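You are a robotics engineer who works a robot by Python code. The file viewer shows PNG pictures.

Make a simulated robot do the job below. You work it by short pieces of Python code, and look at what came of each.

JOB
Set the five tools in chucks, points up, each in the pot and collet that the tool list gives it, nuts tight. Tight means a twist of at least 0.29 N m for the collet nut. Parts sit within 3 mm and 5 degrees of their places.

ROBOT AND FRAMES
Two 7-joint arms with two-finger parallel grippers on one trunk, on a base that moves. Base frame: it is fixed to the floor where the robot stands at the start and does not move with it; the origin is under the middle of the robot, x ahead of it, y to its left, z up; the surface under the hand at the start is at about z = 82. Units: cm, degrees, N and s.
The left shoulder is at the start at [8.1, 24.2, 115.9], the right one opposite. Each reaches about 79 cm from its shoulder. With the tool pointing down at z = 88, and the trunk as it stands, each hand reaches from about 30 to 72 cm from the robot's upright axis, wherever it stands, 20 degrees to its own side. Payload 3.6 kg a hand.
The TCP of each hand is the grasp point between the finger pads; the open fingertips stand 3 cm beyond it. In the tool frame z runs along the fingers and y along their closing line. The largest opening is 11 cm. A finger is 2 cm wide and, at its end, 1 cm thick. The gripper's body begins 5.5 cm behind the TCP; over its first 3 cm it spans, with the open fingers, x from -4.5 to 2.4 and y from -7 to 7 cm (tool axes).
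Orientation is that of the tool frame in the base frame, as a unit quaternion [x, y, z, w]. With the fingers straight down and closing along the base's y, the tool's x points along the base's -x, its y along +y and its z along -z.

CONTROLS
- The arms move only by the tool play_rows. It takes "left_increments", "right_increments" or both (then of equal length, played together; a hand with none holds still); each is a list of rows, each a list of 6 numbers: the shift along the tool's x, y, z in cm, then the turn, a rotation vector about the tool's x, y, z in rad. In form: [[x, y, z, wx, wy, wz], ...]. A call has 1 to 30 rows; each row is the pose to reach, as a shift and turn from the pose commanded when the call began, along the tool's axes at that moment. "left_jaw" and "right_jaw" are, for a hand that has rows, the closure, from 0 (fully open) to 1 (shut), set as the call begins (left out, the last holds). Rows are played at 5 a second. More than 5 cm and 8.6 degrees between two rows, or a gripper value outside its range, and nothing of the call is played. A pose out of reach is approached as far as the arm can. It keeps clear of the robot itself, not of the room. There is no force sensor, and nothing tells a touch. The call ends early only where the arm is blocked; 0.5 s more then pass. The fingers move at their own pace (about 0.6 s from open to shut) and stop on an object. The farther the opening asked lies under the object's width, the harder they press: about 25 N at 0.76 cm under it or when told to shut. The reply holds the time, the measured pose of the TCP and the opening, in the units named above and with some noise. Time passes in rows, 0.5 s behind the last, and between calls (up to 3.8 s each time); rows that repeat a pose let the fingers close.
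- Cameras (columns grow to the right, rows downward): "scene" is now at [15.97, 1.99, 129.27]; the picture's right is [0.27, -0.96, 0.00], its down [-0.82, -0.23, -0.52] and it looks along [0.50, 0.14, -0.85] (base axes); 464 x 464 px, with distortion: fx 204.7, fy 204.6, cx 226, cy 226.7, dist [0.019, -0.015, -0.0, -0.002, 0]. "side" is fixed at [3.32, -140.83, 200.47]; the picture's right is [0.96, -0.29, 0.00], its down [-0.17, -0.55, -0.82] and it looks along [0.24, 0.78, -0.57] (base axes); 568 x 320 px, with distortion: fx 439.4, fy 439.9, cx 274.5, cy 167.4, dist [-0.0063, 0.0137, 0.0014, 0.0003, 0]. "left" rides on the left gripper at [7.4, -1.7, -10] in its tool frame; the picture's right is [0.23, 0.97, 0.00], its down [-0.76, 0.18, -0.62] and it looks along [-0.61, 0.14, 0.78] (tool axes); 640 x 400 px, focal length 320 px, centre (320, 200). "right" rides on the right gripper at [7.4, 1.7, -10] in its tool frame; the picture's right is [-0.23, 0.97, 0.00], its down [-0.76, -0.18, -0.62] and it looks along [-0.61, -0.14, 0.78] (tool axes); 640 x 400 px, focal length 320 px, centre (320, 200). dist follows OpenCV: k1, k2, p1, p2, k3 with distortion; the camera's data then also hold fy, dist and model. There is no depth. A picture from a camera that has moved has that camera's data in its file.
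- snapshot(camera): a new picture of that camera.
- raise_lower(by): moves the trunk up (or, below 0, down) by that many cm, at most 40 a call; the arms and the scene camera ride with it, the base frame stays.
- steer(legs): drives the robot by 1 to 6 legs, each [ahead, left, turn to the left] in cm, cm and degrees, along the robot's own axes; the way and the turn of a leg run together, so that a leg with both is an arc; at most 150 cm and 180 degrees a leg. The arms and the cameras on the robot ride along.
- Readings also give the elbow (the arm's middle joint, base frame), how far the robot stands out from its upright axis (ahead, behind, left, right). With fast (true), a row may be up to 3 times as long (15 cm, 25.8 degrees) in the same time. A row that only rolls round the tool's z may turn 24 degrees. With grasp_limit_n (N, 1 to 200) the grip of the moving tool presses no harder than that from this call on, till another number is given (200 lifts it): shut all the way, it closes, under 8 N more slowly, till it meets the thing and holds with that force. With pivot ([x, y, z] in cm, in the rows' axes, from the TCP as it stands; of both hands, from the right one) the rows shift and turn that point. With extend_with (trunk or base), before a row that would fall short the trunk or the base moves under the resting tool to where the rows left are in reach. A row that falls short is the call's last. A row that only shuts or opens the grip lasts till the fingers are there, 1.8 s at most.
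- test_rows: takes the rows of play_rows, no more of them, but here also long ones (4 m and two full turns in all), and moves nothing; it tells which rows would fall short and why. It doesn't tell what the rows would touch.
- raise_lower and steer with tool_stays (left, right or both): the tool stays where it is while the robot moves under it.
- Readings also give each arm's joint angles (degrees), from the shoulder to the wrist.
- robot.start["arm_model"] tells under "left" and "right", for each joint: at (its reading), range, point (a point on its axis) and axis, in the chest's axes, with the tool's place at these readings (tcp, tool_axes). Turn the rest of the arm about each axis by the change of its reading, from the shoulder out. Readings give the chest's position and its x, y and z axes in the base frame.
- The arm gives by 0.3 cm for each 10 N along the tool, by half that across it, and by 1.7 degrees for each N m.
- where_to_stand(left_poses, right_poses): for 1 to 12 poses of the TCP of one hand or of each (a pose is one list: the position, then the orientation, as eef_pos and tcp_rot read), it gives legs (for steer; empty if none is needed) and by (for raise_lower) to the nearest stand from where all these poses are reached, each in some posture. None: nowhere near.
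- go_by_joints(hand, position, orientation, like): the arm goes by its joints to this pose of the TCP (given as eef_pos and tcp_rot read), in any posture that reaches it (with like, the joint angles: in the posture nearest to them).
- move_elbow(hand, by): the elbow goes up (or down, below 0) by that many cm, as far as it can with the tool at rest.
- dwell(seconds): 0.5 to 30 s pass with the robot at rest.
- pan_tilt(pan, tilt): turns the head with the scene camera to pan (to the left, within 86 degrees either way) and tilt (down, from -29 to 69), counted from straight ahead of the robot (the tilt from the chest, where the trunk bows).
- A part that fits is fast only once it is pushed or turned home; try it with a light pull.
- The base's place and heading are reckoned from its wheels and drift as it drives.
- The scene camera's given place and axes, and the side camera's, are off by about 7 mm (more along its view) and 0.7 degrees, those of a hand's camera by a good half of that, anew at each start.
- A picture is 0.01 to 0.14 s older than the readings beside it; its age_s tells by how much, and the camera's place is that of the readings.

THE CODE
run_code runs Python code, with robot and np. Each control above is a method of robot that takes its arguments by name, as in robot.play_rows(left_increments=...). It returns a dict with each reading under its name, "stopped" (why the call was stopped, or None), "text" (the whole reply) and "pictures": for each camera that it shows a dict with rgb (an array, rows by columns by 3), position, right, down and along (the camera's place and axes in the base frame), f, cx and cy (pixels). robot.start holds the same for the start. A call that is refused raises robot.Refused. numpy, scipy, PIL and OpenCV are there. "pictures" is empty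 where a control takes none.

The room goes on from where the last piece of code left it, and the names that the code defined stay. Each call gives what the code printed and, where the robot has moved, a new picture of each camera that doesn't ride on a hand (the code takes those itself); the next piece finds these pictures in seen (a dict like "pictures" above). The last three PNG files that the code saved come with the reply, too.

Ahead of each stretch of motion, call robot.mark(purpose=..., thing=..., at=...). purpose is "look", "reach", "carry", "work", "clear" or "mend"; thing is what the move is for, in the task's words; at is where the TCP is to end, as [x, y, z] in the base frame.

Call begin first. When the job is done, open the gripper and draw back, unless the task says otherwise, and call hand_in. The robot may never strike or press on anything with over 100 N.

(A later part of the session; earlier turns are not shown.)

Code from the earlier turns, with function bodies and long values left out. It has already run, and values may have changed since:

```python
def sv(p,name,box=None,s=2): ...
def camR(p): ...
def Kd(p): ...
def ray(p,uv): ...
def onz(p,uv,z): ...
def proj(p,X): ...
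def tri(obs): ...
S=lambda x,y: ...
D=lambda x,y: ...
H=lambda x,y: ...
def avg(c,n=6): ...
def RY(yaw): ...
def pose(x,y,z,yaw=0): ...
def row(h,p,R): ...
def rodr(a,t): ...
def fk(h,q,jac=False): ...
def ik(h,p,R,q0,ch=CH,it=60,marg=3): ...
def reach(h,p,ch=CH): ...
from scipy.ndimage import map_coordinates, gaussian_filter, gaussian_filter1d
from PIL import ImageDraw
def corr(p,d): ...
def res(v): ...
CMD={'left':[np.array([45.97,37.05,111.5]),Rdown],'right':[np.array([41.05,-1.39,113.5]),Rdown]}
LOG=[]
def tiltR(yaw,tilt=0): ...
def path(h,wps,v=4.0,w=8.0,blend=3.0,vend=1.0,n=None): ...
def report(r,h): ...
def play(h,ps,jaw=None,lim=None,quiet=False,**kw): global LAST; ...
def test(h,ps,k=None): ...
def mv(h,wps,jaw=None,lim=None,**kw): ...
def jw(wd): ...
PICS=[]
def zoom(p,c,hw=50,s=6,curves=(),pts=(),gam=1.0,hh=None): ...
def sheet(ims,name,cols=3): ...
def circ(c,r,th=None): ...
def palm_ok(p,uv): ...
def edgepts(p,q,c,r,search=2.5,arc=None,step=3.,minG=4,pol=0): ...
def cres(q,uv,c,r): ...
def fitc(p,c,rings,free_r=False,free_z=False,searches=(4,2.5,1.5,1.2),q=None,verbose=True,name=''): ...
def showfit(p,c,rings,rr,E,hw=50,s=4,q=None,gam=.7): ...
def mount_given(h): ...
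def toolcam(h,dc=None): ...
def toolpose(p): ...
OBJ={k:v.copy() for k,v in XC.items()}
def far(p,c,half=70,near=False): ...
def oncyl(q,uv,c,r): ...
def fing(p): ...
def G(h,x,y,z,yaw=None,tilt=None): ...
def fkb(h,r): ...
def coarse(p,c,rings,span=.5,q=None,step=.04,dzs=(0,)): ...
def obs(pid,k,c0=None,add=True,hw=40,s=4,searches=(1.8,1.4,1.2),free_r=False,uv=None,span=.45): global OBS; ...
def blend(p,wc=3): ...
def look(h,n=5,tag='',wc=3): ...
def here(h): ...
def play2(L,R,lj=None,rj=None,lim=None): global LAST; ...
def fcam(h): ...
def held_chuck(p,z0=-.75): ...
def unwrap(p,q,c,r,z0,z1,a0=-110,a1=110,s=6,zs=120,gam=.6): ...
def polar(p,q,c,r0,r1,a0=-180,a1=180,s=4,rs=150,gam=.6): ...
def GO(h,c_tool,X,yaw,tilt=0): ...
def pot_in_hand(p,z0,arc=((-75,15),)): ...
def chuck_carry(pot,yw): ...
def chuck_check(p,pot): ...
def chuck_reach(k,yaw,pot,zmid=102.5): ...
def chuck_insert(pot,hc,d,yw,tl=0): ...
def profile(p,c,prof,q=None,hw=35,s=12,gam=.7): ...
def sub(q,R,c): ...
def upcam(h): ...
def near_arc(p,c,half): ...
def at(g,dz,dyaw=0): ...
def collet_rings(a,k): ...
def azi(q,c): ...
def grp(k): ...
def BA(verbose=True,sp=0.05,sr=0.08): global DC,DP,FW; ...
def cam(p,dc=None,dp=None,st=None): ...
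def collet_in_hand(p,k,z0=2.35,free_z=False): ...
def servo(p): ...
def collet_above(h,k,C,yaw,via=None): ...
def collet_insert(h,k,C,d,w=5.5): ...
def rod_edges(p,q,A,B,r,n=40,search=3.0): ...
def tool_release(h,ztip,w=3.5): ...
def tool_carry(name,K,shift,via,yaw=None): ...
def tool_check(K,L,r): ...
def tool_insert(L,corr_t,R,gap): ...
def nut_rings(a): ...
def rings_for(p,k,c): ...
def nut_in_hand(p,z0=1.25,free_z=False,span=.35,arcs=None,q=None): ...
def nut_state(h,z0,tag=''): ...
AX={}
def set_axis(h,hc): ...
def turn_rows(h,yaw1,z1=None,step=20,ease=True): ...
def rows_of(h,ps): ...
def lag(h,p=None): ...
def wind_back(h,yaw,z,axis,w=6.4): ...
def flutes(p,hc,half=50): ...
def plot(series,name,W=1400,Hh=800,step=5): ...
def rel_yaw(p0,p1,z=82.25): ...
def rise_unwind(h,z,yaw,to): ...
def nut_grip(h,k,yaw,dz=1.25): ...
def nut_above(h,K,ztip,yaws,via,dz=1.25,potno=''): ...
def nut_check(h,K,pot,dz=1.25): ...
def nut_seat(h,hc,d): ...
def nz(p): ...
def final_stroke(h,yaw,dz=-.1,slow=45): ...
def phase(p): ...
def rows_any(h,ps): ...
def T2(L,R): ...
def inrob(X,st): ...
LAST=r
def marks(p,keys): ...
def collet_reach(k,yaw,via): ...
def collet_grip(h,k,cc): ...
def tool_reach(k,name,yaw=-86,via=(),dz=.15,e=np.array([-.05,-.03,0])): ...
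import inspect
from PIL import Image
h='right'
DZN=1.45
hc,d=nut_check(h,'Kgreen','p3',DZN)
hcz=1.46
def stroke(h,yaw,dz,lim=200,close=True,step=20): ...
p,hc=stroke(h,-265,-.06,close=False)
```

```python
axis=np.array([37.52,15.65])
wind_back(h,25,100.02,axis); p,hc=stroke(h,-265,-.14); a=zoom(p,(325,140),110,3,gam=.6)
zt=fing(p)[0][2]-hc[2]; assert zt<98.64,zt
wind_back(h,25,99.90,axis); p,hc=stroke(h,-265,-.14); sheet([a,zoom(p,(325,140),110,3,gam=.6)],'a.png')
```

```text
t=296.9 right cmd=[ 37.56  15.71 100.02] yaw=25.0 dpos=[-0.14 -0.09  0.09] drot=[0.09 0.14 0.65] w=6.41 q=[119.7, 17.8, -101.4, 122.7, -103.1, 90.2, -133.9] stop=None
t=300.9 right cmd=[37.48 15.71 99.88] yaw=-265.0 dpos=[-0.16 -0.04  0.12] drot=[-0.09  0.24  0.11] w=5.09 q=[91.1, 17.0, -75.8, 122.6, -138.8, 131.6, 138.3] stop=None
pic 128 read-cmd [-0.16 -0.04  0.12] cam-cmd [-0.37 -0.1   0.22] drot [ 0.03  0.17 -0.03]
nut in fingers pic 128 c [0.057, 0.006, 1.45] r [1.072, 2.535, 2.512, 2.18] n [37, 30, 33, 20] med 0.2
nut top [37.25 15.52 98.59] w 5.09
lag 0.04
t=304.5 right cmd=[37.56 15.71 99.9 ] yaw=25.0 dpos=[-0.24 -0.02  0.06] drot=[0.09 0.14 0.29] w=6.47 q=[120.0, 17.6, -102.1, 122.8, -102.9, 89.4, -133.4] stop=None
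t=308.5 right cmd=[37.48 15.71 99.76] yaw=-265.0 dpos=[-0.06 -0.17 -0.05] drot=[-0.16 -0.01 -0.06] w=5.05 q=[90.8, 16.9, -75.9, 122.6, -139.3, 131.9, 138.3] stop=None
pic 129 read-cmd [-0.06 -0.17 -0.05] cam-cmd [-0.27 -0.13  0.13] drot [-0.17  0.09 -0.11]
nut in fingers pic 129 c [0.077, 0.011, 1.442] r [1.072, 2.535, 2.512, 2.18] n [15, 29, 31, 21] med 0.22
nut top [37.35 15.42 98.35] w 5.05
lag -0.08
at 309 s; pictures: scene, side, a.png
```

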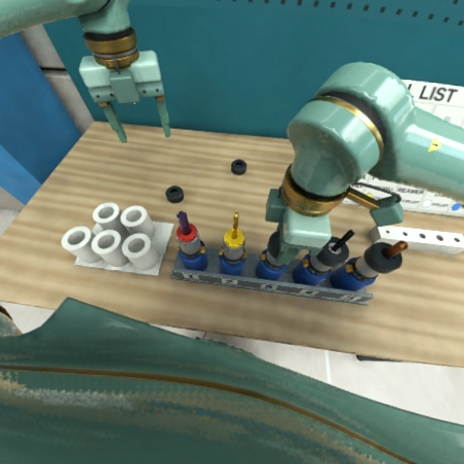

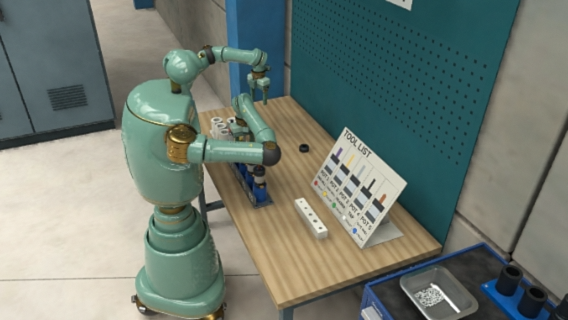

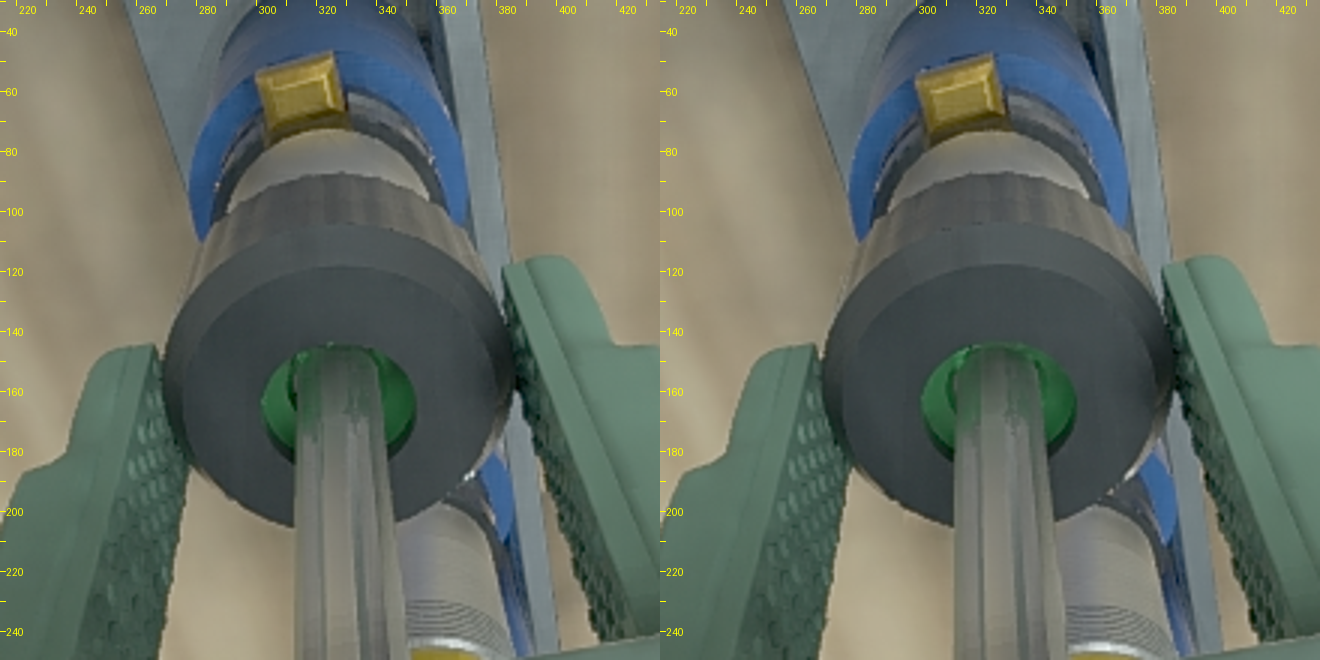

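```python
wind_back(h,-15,99.80,axis); p,hc=final_stroke(h,-265); p3a=p
print('phase',phase(p)[0]); zoom(p,(325,140),110,4,gam=.6).save('a.png')
print(LAST['text'])
```

```text
t=312.0 right cmd=[37.59 15.67 99.8 ] yaw=-15.0 dpos=[-0.04 -0.1   0.03] drot=[0.16 0.33 0.18] w=6.43 q=[117.8, 18.2, -100.1, 122.7, -105.2, 92.2, -94.0] stop=None
t=316.2 right cmd=[37.48 15.71 99.7 ] yaw=-265.0 dpos=[-0.11 -0.02  0.06] drot=[ 0.17 -0.15  1.16] w=5.06 q=[91.0, 17.2, -76.1, 122.9, -138.6, 130.7, 138.0] stop=None
pic 130 read-cmd [-0.11 -0.02  0.06] cam-cmd [-0.26 -0.06  0.17] drot [ 0.28 -0.01  1.05]
nut in fingers pic 130 c [0.131, 0.002, 1.513] r [1.072, 2.535, 2.512, 2.18] n [40, 31, 29, 17] med 0.22
nut top [37.35 15.49 98.29] w 5.06
lag 1.11
nut in fingers pic 130 c [0.131, 0.002, 1.513] r [1.072, 2.535, 2.512, 2.18] n [40, 31, 29, 17] med 0.22
phase 0.2503026679157202
t: 316.2
left_eef_pos: [52.17, 46.29, 105.99]
left_tcp_rot: [0.972, 0.234, 0.0, 0.0]
left_width: 7.55
left_joint angles: [115.9, 56.5, -93.9, 106.4, 141.6, -119.1, -59.2]
left_elbow: [32.69, 67.58, 121.07]
right_eef_pos: [37.37, 15.69, 99.76]
right_tcp_rot: [0.744, -0.668, 0.0, -0.002]
right_width: 5.06
right_joint angles: [91.0, 17.2, -76.1, 122.9, -138.6, 130.7, 138.0]
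right_elbow: [39.72, -12.37, 111.76]
right joints allow a turn about the tool's z of: [50.0, -330.0]
trunk travel left (down, up): [-27.5, 48.9]
robot x, y, heading: [3.36, 20.42, -2.7]
stands out: [55.6, 29.1, 55.3, 37.2]
chest position: [9.37, 19.89, 116.17]
chest axes: [[0.9839, -0.0511, -0.1712], [0.0518, 0.9987, -0.0001], [0.171, -0.0087, 0.9852]]
head pan, tilt: [15.7, 58.6]
at 316 s; pictures: scene, side, a.png
```

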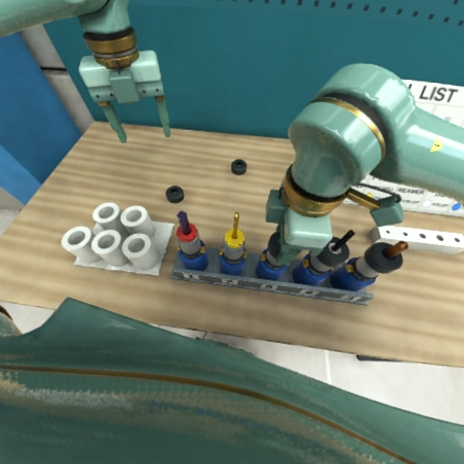

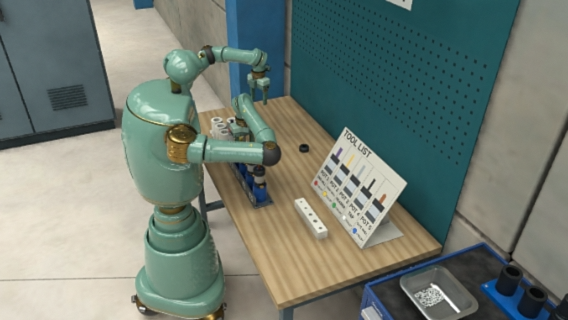

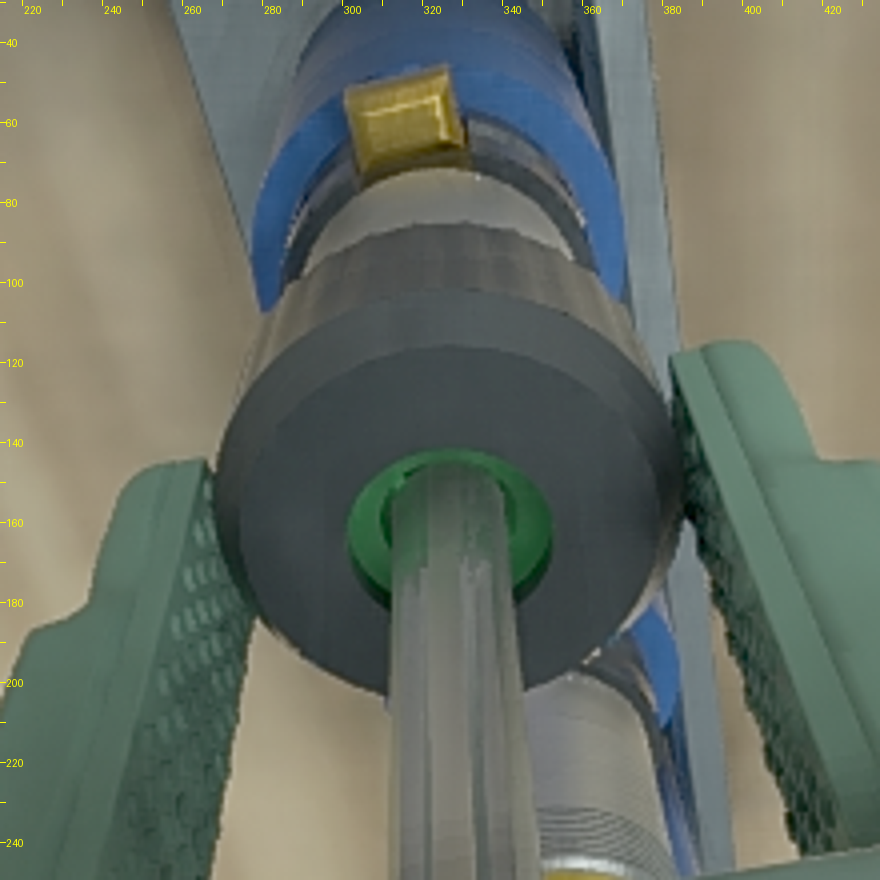

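```python
rel_yaw(PICS[129],PICS[130])
g=here(h)
# plan: right rises and goes to its own side while the left reaches for nut A
for yw in (-150,-100,-60):
    ps=path('left',[G('left',*OBJ['nA'][:2],90.5,yw),G('left',*OBJ['nA'][:2],85.9,yw),(54,45,95,yw),(47,38,108.5,yw*.4),G('left',*OBJ['Kred'][:2],107.5,10),G('left',*OBJ['Kred'][:2],99.7,10)])
    print(yw,len(ps),test('left',ps))
for yw in (-150,-90,-45,0):
  for tl in (0,-3):
    ps=path('left',[(68,30,95,yw,tl),G('left',*OBJ['nB'][:2],90.5,yw,tl),G('left',*OBJ['nB'][:2],85.85,yw,tl)])
    print('nB',yw,tl,test('left',ps))
```

```text
rel motion [ 0.02  0.08 -0.01  0.15 -0.1   1.38] n 158 med 0.5
-150 29 every row is in reach
-100 25 every row is in reach
-60 26 every row is in reach
nB -150 0 every row is in reach
nB -150 -3 left hand would fall short: row 9, 10 (row 9: the arm is stretched; short by 1.7 cm and 0.0 degrees; the last pose is in reach with the trunk moved by -15.0 cm; with extend_with the robot looks for a place from which the rows are in reach)
nB -90 0 every row is in reach
nB -90 -3 every row is in reach
nB -45 0 every row is in reach
nB -45 -3 every row is in reach
nB 0 0 every row is in reach
nB 0 -3 every row is in reach
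at 316 s; pictures: scene, side
```

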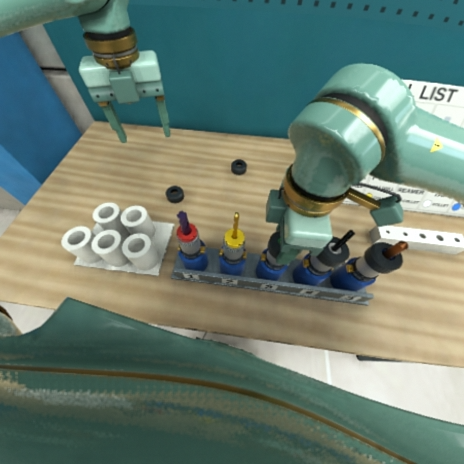

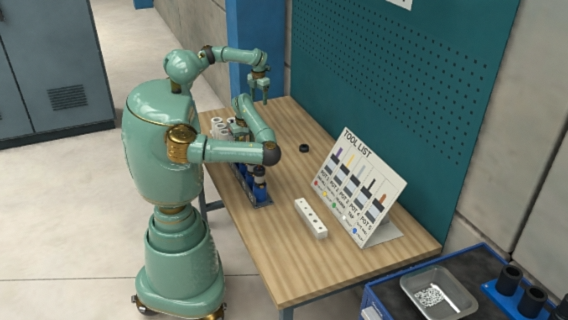

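```python
h='right'; g=here(h)
robot.mark(purpose='clear',thing='collet nut on pot 3',at=[45,-15,109.5])
ps=[g,at(g,.4)]; 
sv_cmd=(CMD[h][0].copy())
pp=path(h,[(g[0],g[1],110.3),(45,-15,109.8,-215)],blend=2.5)
ps=[g]+pp; t=test(h,ps); print(t); print(np.round(np.array(ps)[:7],1))
assert 'every row' in t
play(h,ps,jaw=jw(7))
h='left'; g=G(h,*OBJ['nA'][:2],90.5,-100)
robot.mark(purpose='reach',thing='collet nut',at=[g[0],g[1],84.44+DZN])
mv(h,[g],jaw=jw(7.5))
p=look(h); c,im=obs(p['id'],'nA',span=.4,add=False,hw=60,s=6); im.save('a.png'); print(c,servo(p))
```

```text
every row is in reach
[[  37.5   15.7   99.7 -265.     0. ]
 [  37.5   15.7  101.8 -265.     0. ]
 [  37.5   15.7  105.5 -265.     0. ]
 [  37.5   15.4  109.2 -264.5    0. ]
 [  38.4   12.1  110.2 -259.2    0. ]
 [  39.2    8.5  110.2 -253.3    0. ]
 [  40.1    4.9  110.1 -247.3    0. ]]
t=319.4 right cmd=[ 45.  -15.  109.8] yaw=-215.0 dpos=[-0.01 -0.13 -0.01] drot=[0.07 0.22 0.2 ] w=6.94 q=[118.8, 65.9, -88.7, 111.0, -123.9, 132.0, 30.6] stop=None
t=321.5 left cmd=[54.36 45.07 90.49] yaw=-100.0 dpos=[ 0.06 -0.22 -0.11] drot=[ 0.15 -0.18  0.43] w=7.55 q=[99.7, 52.3, -101.6, 102.5, 115.4, -94.0, -17.9] stop=None
pic 131 read-cmd [ 0.06 -0.22 -0.11] cam-cmd [-0.18 -0.41 -0.27] drot [ 0.03 -0.05  0.36]
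nA pic 131 c [54.382, 45.17, 84.44] r [1.072, 2.535, 2.512] n [40, 75, 35] med 0.13
[54.38 45.17 84.44] [-0.04 -0.09 -0.07]
at 321 s; pictures: scene, side, a.png
```

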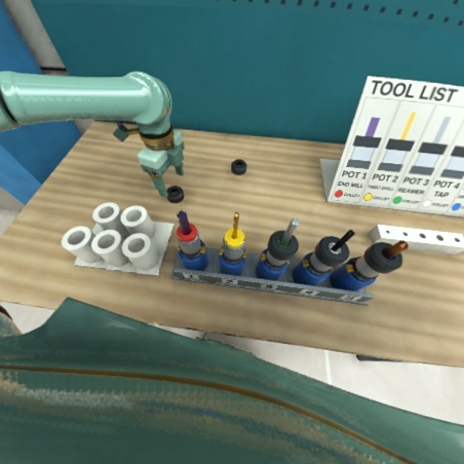

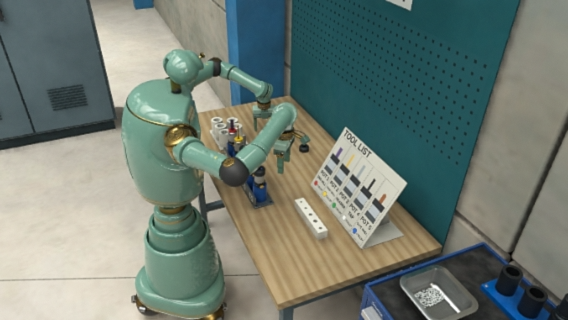

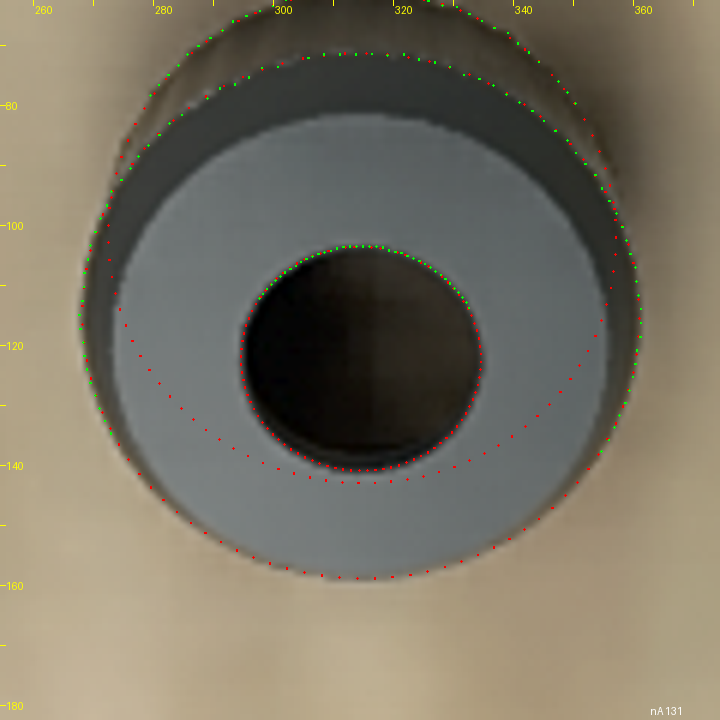

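```python
nut_grip(h,'nA',-100,DZN)
nut_above(h,'Kred',102.75,(10,0),[(47,39,1.0,.6)],DZN,'1')
hc,d=nut_check(h,'Kred','p1',DZN)
```

```text
nA pic 131 c [54.382, 45.17, 84.44] r [1.072, 2.535, 2.512] n [40, 75, 35] med 0.13
t=323.2 left cmd=[54.42 45.26 85.96] yaw=-100.0 dpos=[-0.03 -0.06  0.02] drot=[-0.07  0.09  0.27] w=7.55 q=[93.7, 51.3, -101.5, 99.5, 109.5, -88.9, -21.3] stop=None
pic 132 read-cmd [-0.03 -0.06  0.02] cam-cmd [-0.03 -0.18 -0.  ] drot [-0.11  0.11  0.24]
nut in fingers pic 132 c [-0.059, -0.048, 1.515] r [1.072, 2.535, 2.512, 2.18] n [40, 28, 34, 33] med 0.08
t=324.2 left cmd=[54.37 45.22 85.96] yaw=-100.0 dpos=[-0.01  0.04  0.14] drot=[-0.07  0.09  0.27] w=5.02 q=[93.8, 51.4, -101.6, 99.7, 109.5, -88.9, -21.0] stop=None
10 every row is in reach
t=328.2 left cmd=[ 35.7   32.81 107.52] yaw=10.0 dpos=[-0.11 -0.2  -0.06] drot=[-0.01  0.11  0.1 ] w=5.02 q=[150.1, 37.5, -117.0, 136.3, 147.0, -82.1, 119.5] stop=None
pic 133 read-cmd [-0.11 -0.2  -0.06] cam-cmd [-0.01 -0.16 -0.  ] drot [-0.01  0.09  0.08]
nut in fingers pic 133 c [-0.11, -0.012, 1.513] r [1.072, 2.535, 2.512, 2.18] n [39, 37, 32, 34] med 0.24
pot pic 133 c [35.604, 32.678, 90.214] r [2.887] n [43] med 0.12
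collet pic 133 c [35.632, 32.701, 97.797] r [1.792, 1.786, 0.929] n [43, 16, 27] med 0.13
nut [ 35.76  32.72 106.  ] collet [35.63 32.7  97.8 ] [35.67 32.79 97.8 ] pot [35.6  32.68 90.21] [35.59 32.76 90.21]
collet-nut [-0.12 -0.02 -8.21] via pot [-0.07 -0.02 -8.21]
at 328 s; pictures: scene, side, c.png, a.png
```

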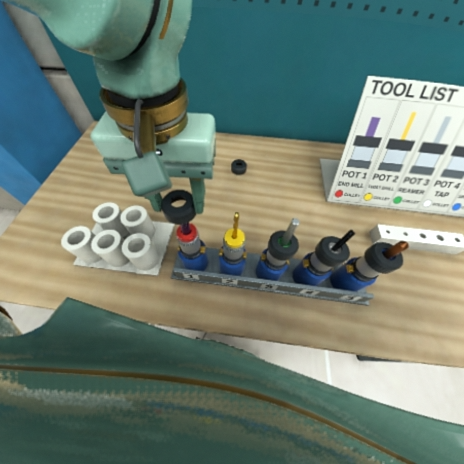

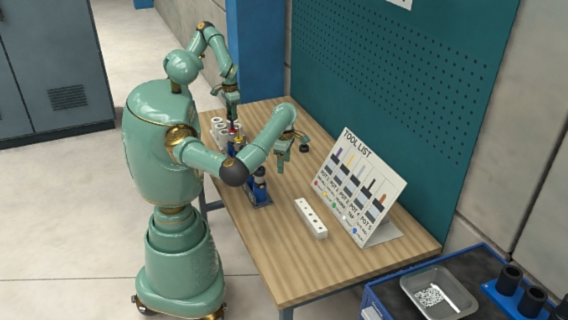

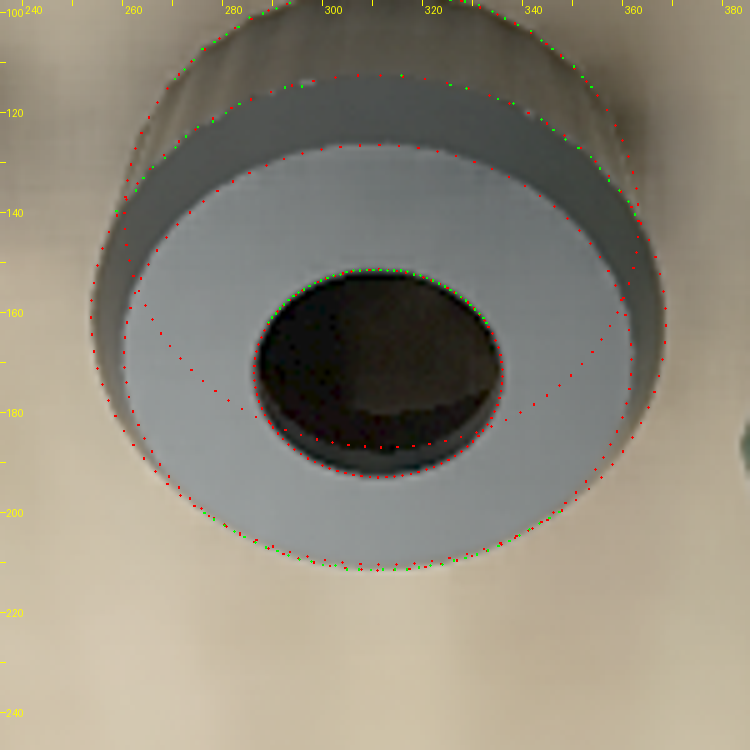

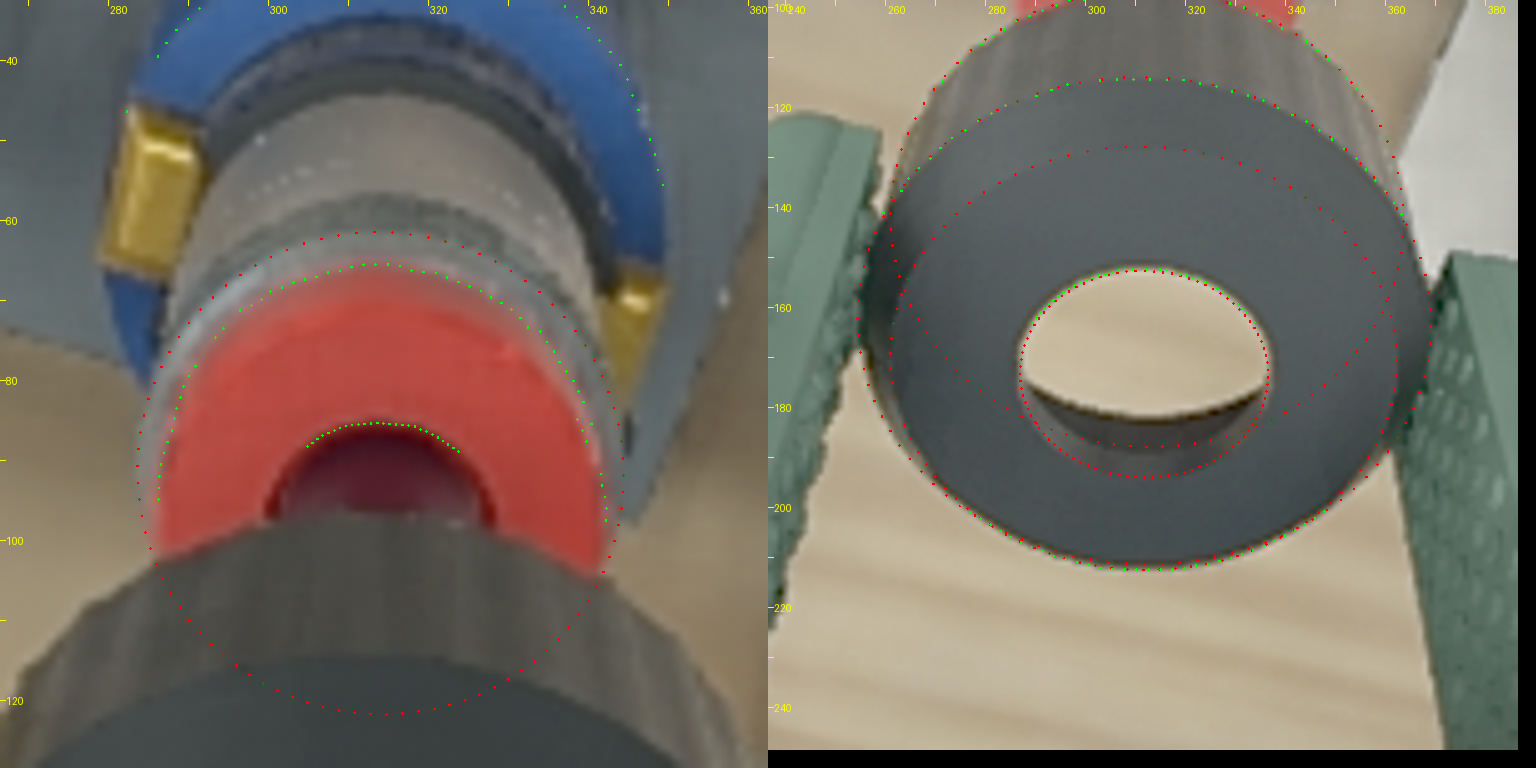

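```python
g=here(h); ps=[at(g,-4),at(g,-7.7)]+[np.r_[g[:2],99.8,y,0] for y in np.linspace(10,-285,16)[1:]]+[np.r_[g[:2],99.8,y,0] for y in np.linspace(-285,10,13)[1:]]
t=test(h,ps); print(t); assert 'every row' in t
d[:2]=[-.10,-.02]
p,hc=nut_seat(h,hc,d)
zoom(p,(315,140),110,4,gam=.6).save('a.png'); print('lag',lag(h,p))
```

```text
every row is in reach
t=330.1 left cmd=[35.6  32.79 99.94] yaw=10.0 dpos=[-0.16 -0.15  0.39] drot=[-0.01  0.11  0.1 ] w=5.02 q=[140.0, 35.0, -122.4, 140.5, 127.7, -72.9, 125.0] stop=None
pic 134 read-cmd [-0.16 -0.15  0.39] cam-cmd [-0.04 -0.11  0.27] drot [-0.06  0.08  0.16]
nut in fingers pic 134 c [-0.109, -0.008, 1.532] r [1.072, 2.535, 2.512, 2.18] n [40, 36, 29, 18] med 0.14
nut top [35.58 32.65 98.75] w 5.02
lag 0.12730710346642019
at 330 s; pictures: scene, side, a.png
```

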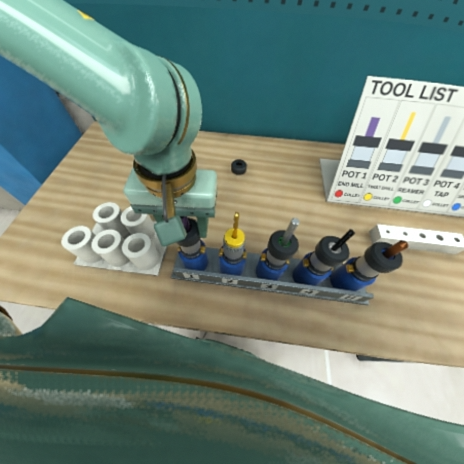

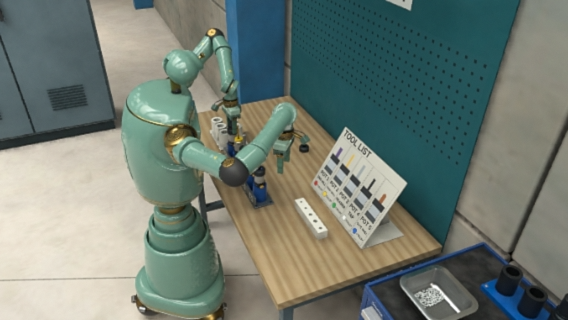

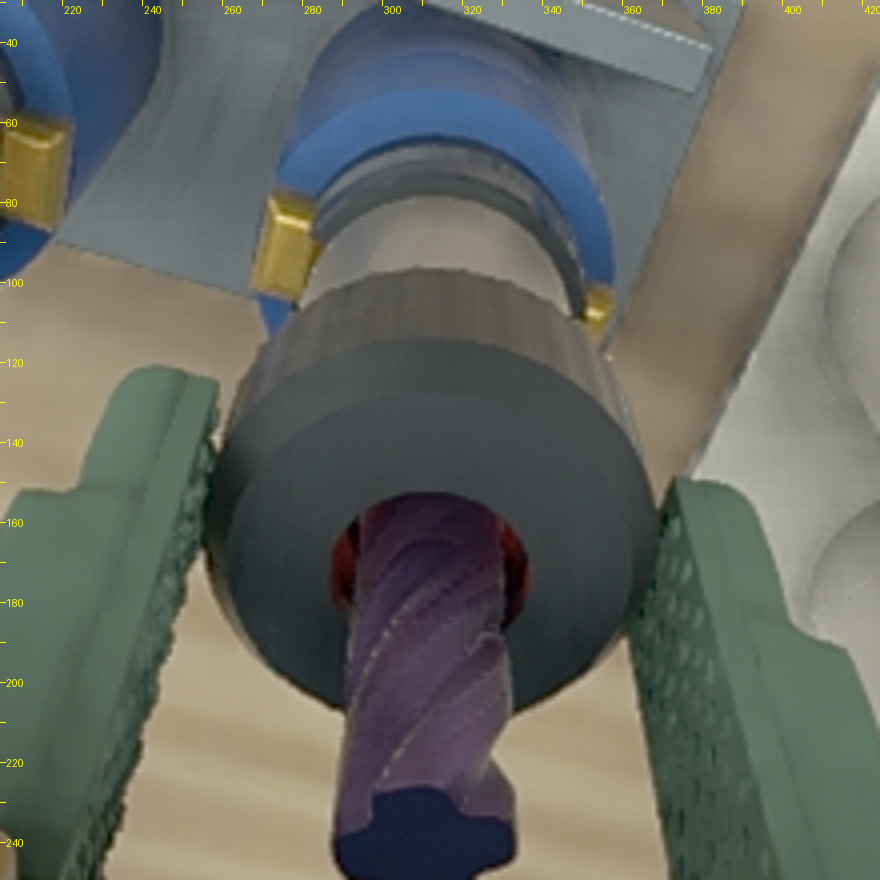

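```python
hcz=1.5
set_axis(h,hc); print(AX[h])
robot.mark(purpose='work',thing='collet nut on pot 1: screw down',at=list(here(h)[:3]))
p,hc=stroke(h,-275,-.06,close=False)
zoom(p,(315,140),110,4,gam=.6).save('a.png')
```

```text
(array([35.68, 32.78, 99.94]), array([-0.08, -0.03,  0.  ]))
t=333.7 left cmd=[35.65 32.7  99.88] yaw=-275.0 dpos=[-0.02 -0.06  0.3 ] drot=[-0.25 -0.07  0.54] w=5.06 q=[92.2, 40.7, -74.0, 140.6, 139.3, -126.4, -127.3] stop=None
pic 135 read-cmd [-0.02 -0.06  0.3 ] cam-cmd [-0.04 -0.09  0.15] drot [-0.2  -0.1   0.61]
nut in fingers pic 135 c [-0.103, -0.005, 1.509] r [1.072, 2.535, 2.512, 2.18] n [40, 29, 34, 21] med 0.18
nut top [35.65 32.69 98.61] w 5.06
lag 0.57
at 334 s; pictures: scene, side, a.png
```

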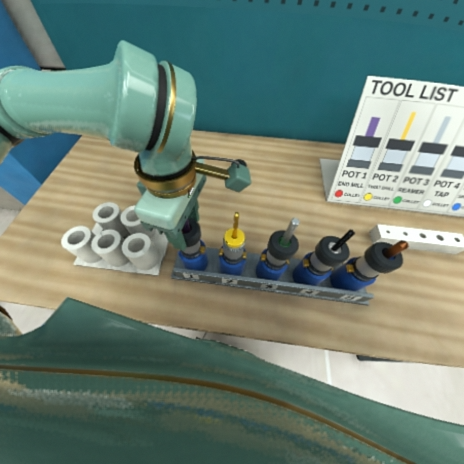

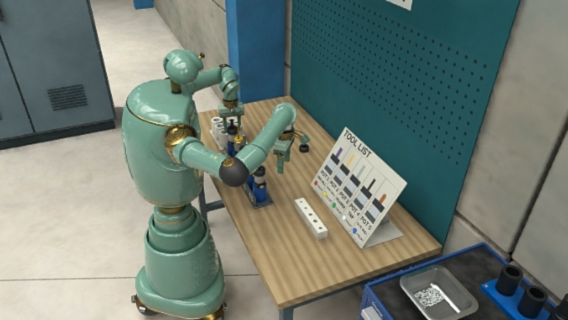

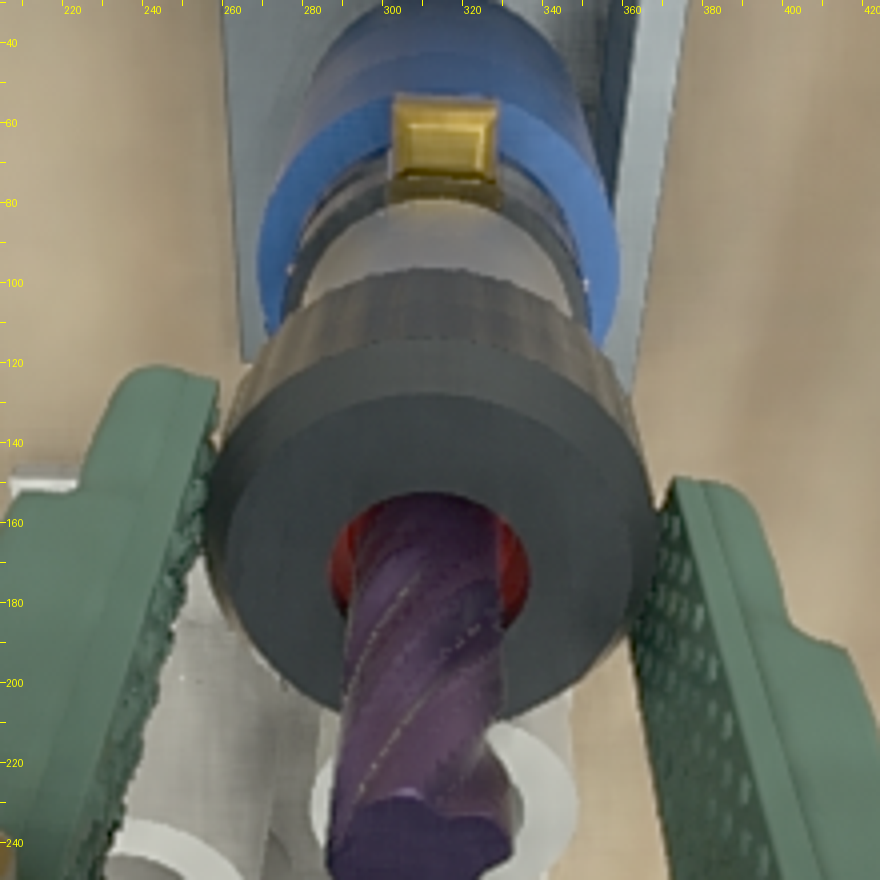

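```python
axis=np.array([35.67,32.77])
wind_back(h,10,100.04,axis); p,hc=stroke(h,-275,-.14); a=zoom(p,(315,140),110,3,gam=.6)
zt=fing(p)[0][2]-hc[2]; assert zt<98.64,zt
wind_back(h,10,99.92,axis); p,hc=stroke(h,-275,-.14); sheet([a,zoom(p,(315,140),110,3,gam=.6)],'a.png'); pfree=p
```

```text
t=337.5 left cmd=[ 35.7   32.79 100.04] yaw=10.0 dpos=[-0.02 -0.1  -0.14] drot=[ 0.01 -0.11  0.33] w=6.45 q=[140.0, 35.0, -122.7, 140.5, 126.9, -72.6, 125.2] stop=None
t=341.5 left cmd=[35.65 32.8  99.9 ] yaw=-275.0 dpos=[-0.01 -0.    0.03] drot=[0.08 0.08 0.06] w=5.02 q=[91.4, 40.9, -74.2, 140.4, 139.0, -126.9, -127.8] stop=None
pic 136 read-cmd [-0.01 -0.    0.03] cam-cmd [ 0.02  0.04 -0.02] drot [0.19 0.11 0.08]
nut in fingers pic 136 c [0.117, -0.003, 1.45] r [1.072, 2.535, 2.512, 2.18] n [40, 28, 31, 18] med 0.18
nut top [35.66 32.68 98.46] w 5.02
lag 0.07
t=345.1 left cmd=[35.7  32.79 99.92] yaw=10.0 dpos=[-0.09 -0.1  -0.04] drot=[-0.08 -0.35  0.44] w=6.43 q=[138.7, 34.8, -123.1, 140.4, 125.3, -72.2, 125.8] stop=None
t=349.2 left cmd=[35.65 32.8  99.78] yaw=-275.0 dpos=[ 0.04 -0.07  0.01] drot=[ 0.15 -0.17 -0.11] w=5.04 q=[91.1, 40.9, -74.1, 140.6, 138.7, -127.1, -127.8] stop=None
pic 137 read-cmd [ 0.04 -0.07  0.01] cam-cmd [0.02 0.01 0.1 ] drot [ 0.14 -0.17 -0.06]
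nut in fingers pic 137 c [0.082, -0.004, 1.5] r [1.072, 2.535, 2.512, 2.18] n [37, 28, 33, 18] med 0.16
nut top [35.7  32.66 98.35] w 5.04
lag -0.08
at 349 s; pictures: scene, side, a.png
```

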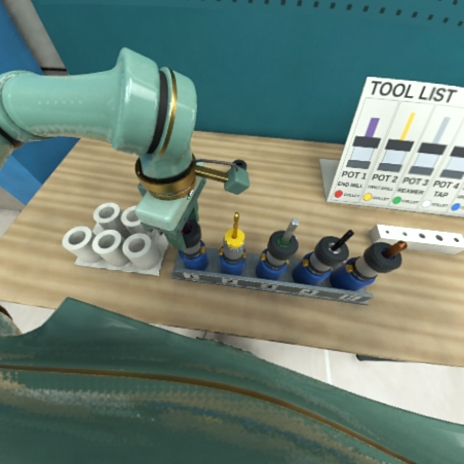

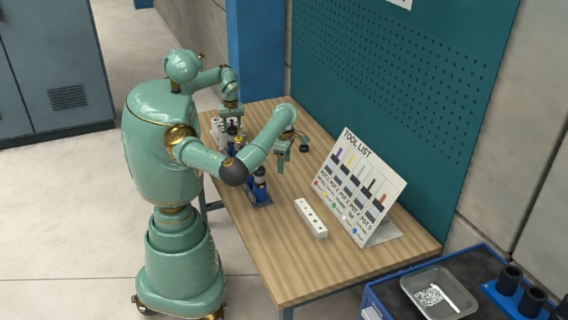

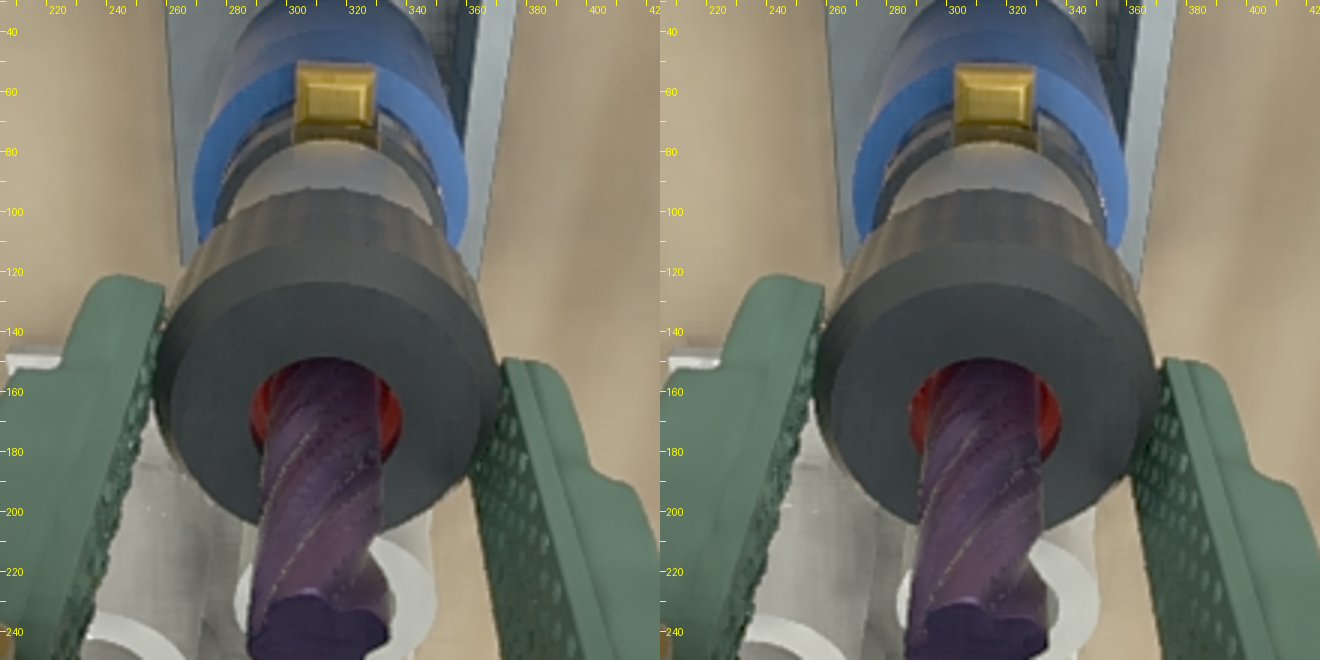

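```python
wind_back(h,-10,99.82,axis); p,hc=final_stroke(h,-275); p1a=p
print('phase',phase(p)[0]); zoom(p,(315,140),110,4,gam=.6).save('a.png')
rel_yaw(pfree,p)
```

```text
t=352.6 left cmd=[35.7  32.78 99.82] yaw=-10.0 dpos=[ 0.06 -0.16  0.03] drot=[-0.12 -0.1   0.48] w=6.43 q=[137.2, 36.5, -119.6, 140.7, 126.9, -76.2, 107.8] stop=None
t=356.8 left cmd=[35.65 32.8  99.72] yaw=-275.0 dpos=[-0.12 -0.15 -0.03] drot=[-0.08 -0.08  0.7 ] w=5.05 q=[91.8, 40.8, -74.3, 140.6, 138.9, -126.4, -127.4] stop=None
pic 138 read-cmd [-0.12 -0.15 -0.03] cam-cmd [ 0.05 -0.07  0.07] drot [-0.07 -0.01  0.63]
nut in fingers pic 138 c [-0.042, -0.005, 1.497] r [1.072, 2.535, 2.512, 2.18] n [38, 31, 32, 19] med 0.19
nut top [35.64 32.7  98.25] w 5.05
lag 0.67
nut in fingers pic 138 c [-0.042, -0.005, 1.497] r [1.072, 2.535, 2.512, 2.18] n [38, 31, 32, 19] med 0.19
phase 8.144717034341705
rel motion [ 0.19 -0.21 -0.04  0.07  0.89  0.52] n 237 med 0.49
at 357 s; pictures: scene, side, a.png
```

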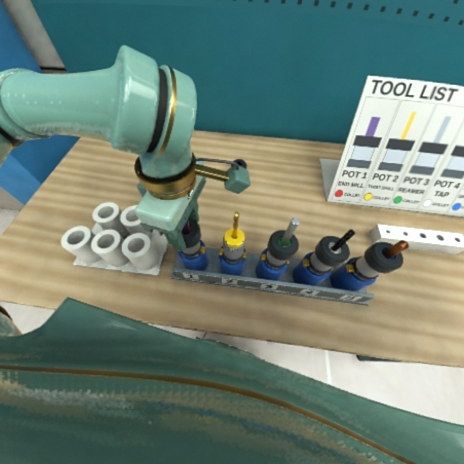

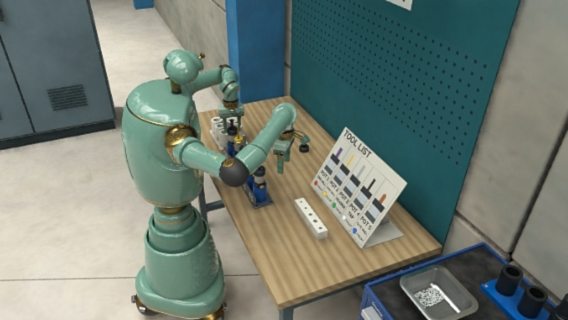

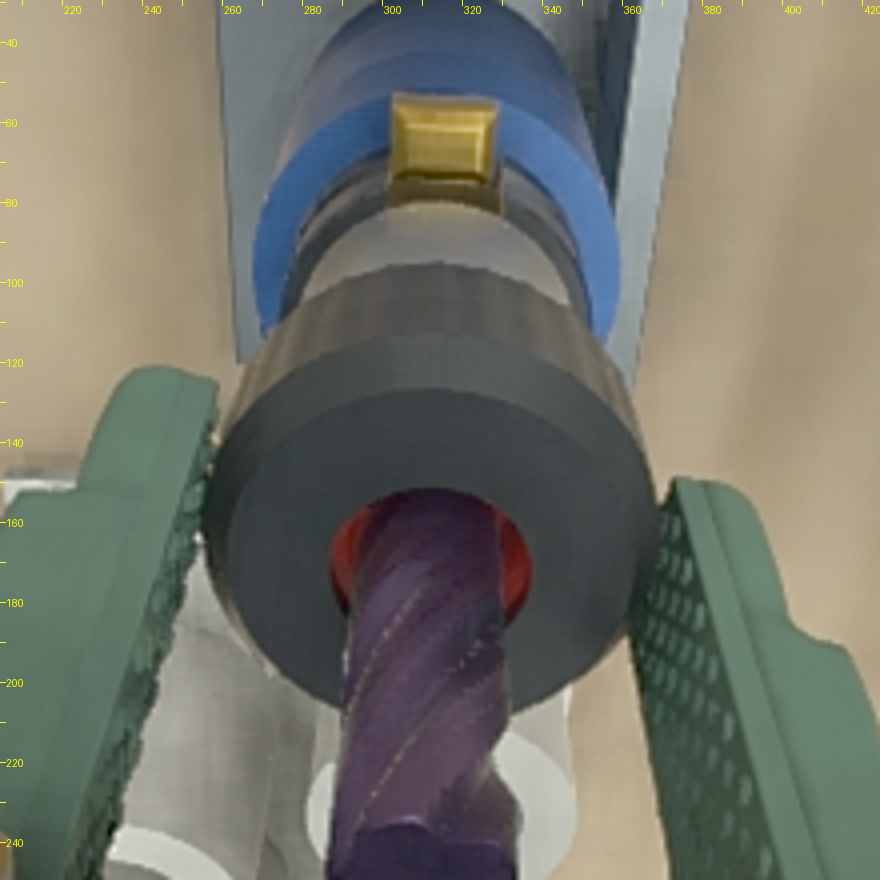

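```python
ps=turn_rows(h,-281,step=3,ease=False); print(test(h,ps))
play(h,ps,jaw=1.0,lim=200); p,hc=nut_state(h,hcz); print('lag',lag(h,p),'phase',phase(p)[0]); p1b=p
sheet([zoom(p1a,(315,150),100,3,gam=.6),zoom(p1b,(315,150),100,3,gam=.6)],'a.png')
```

```text
every row is in reach
t=357.5 left cmd=[35.66 32.8  99.72] yaw=-281.0 dpos=[-0.12 -0.11 -0.04] drot=[-0.23  0.1  -0.03] w=5.0 q=[90.7, 40.7, -73.2, 140.6, 139.6, -127.8, -132.9] stop=None
pic 139 read-cmd [-0.12 -0.11 -0.04] cam-cmd [-0.05 -0.16  0.05] drot [0.06 0.09 0.19]
nut in fingers pic 139 c [-0.005, -0.003, 1.486] r [1.072, 2.535, 2.512, 2.18] n [38, 31, 33, 19] med 0.16
nut top [35.59 32.64 98.25] w 5.0
nut in fingers pic 139 c [-0.005, -0.003, 1.486] r [1.072, 2.535, 2.512, 2.18] n [38, 31, 33, 19] med 0.16
lag 0.07581018278951361 phase 0.6658769062609583
at 357 s; pictures: scene, side, a.png
```

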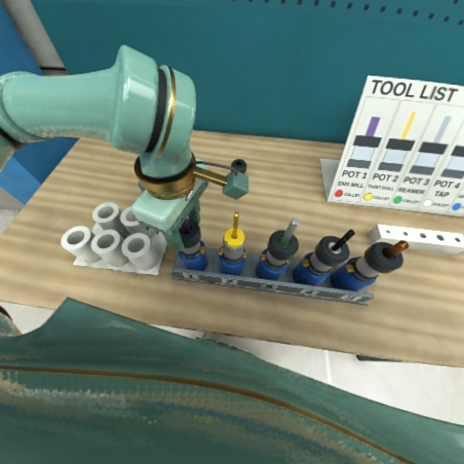

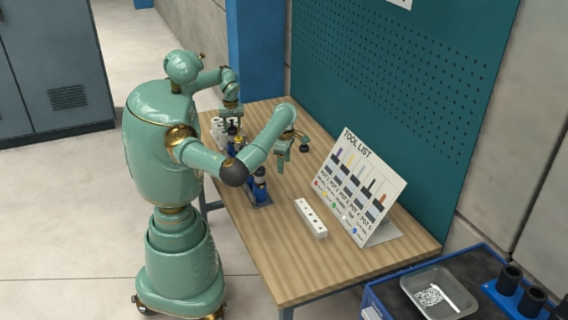

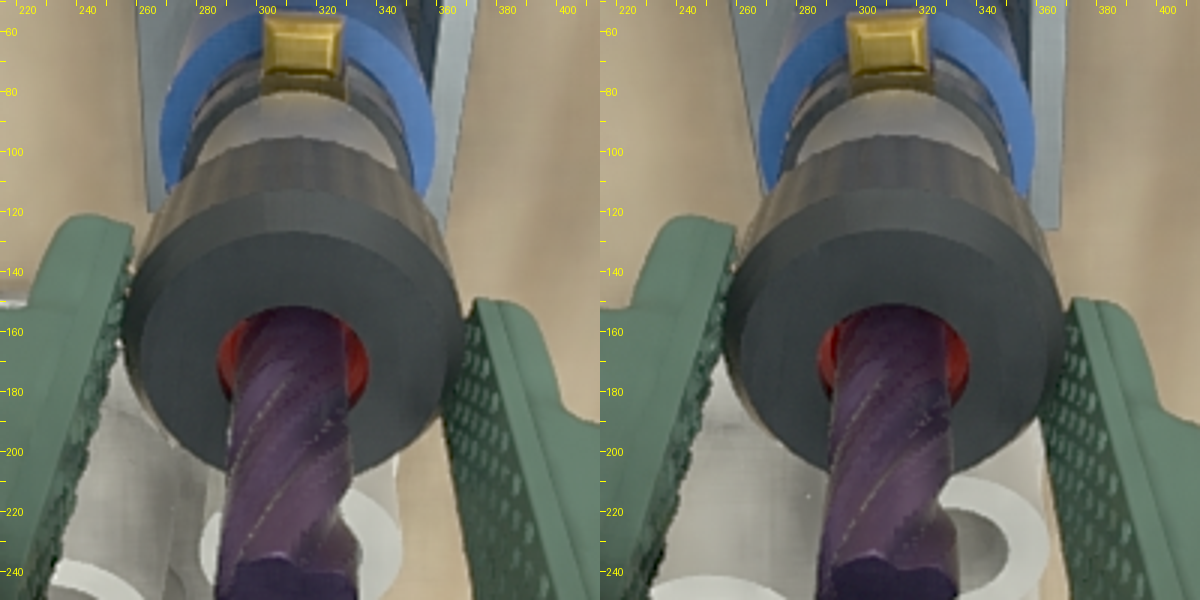

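```python
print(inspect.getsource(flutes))
out=[]
for q_ in (pfree,p1a,p1b):
    hc_=nut_in_hand(q_,hcz,free_z=True)[0]; A,W,g=flutes(q_,hc_); print(W.shape,A[0],A[-1])
    W=np.asarray(W,float); W=W if W.ndim==2 else W.mean(2)
    W=W-gaussian_filter1d(W,W.shape[1]/12,axis=1); im=np.clip(128+W*9,0,255).astype(np.uint8)
    out.append(np.array(Image.fromarray(im).resize((1200,120),Image.BICUBIC)))
Image.fromarray(np.vstack(out)).save('a.png')
sheet([zoom(q_,(311,115),58,8,gam=.55,hh=30) for q_ in (p1a,)],'b.png'); sheet([zoom(q_,(311,115),58,8,gam=.55,hh=30) for q_ in (p1b,)],'c.png')
for hh,c,r in LOG[-8:]: print(np.round(c,2),r['left_joint angles'],r['left_width'])
```

```text
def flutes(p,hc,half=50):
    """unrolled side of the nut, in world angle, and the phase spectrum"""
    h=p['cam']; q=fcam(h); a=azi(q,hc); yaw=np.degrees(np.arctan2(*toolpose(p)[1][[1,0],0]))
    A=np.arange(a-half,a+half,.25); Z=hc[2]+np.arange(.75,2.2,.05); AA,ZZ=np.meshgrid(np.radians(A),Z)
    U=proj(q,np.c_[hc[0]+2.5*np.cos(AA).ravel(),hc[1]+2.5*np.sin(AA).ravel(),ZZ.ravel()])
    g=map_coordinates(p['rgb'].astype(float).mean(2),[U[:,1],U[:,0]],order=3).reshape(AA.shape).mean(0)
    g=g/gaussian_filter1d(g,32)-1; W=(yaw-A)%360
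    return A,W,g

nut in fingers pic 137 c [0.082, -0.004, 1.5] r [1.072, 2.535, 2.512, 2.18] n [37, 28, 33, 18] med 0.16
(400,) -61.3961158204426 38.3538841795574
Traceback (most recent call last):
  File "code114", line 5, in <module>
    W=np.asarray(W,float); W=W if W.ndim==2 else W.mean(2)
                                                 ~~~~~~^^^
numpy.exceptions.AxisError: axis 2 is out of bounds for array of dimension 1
at 357 s; pictures: none, as the robot has not moved
```

```python
im=Image.new('RGB',(1200,600),'white'); D=ImageDraw.Draw(im)
for i,q_ in enumerate((pfree,p1a,p1b)):
    hc_=nut_in_hand(q_,hcz,free_z=True)[0]; A,W,g=flutes(q_,hc_)
    D.line([((a+62)*11.5,100+200*i-v*900) for a,v in zip(A,g)],fill=(0,0,0),width=2)
for a in range(-60,40,6): D.line([((a+62)*11.5,0),((a+62)*11.5,600)],fill=(200,200,255)); D.text(((a+62)*11.5+2,2),str(a),fill=(0,0,0))
im.save('a.png')
Image.fromarray(np.vstack([np.array(zoom(q_,(311,115),58,9,gam=.55,hh=26)) for q_ in (p1a,p1b)])).save('b.png')
for hh,c,r in LOG[-8:]: print(np.round(c,2),r['left_joint angles'],r['left_width'])
```

```text
nut in fingers pic 137 c [0.082, -0.004, 1.5] r [1.072, 2.535, 2.512, 2.18] n [37, 28, 33, 18] med 0.16
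nut in fingers pic 138 c [-0.042, -0.005, 1.497] r [1.072, 2.535, 2.512, 2.18] n [38, 31, 32, 19] med 0.19
nut in fingers pic 139 c [-0.005, -0.003, 1.486] r [1.072, 2.535, 2.512, 2.18] n [38, 31, 33, 19] med 0.16
[  35.65   32.7    99.88 -275.      0.  ] [92.2, 40.7, -74.0, 140.6, 139.3, -126.4, -127.3] 5.06
[ 35.7   32.79 100.04  10.     0.  ] [140.0, 35.0, -122.7, 140.5, 126.9, -72.6, 125.2] 6.45
[  35.65   32.8    99.9  -275.      0.  ] [91.4, 40.9, -74.2, 140.4, 139.0, -126.9, -127.8] 5.02
[35.7  32.79 99.92 10.    0.  ] [138.7, 34.8, -123.1, 140.4, 125.3, -72.2, 125.8] 6.43
[  35.65   32.8    99.78 -275.      0.  ] [91.1, 40.9, -74.1, 140.6, 138.7, -127.1, -127.8] 5.04
[ 35.7   32.78  99.82 -10.     0.  ] [137.2, 36.5, -119.6, 140.7, 126.9, -76.2, 107.8] 6.43
[  35.65   32.8    99.72 -275.      0.  ] [91.8, 40.8, -74.3, 140.6, 138.9, -126.4, -127.4] 5.05
[  35.66   32.8    99.72 -281.      0.  ] [90.7, 40.7, -73.2, 140.6, 139.6, -127.8, -132.9] 5.0
at 357 s; pictures: a.png, b.png
```

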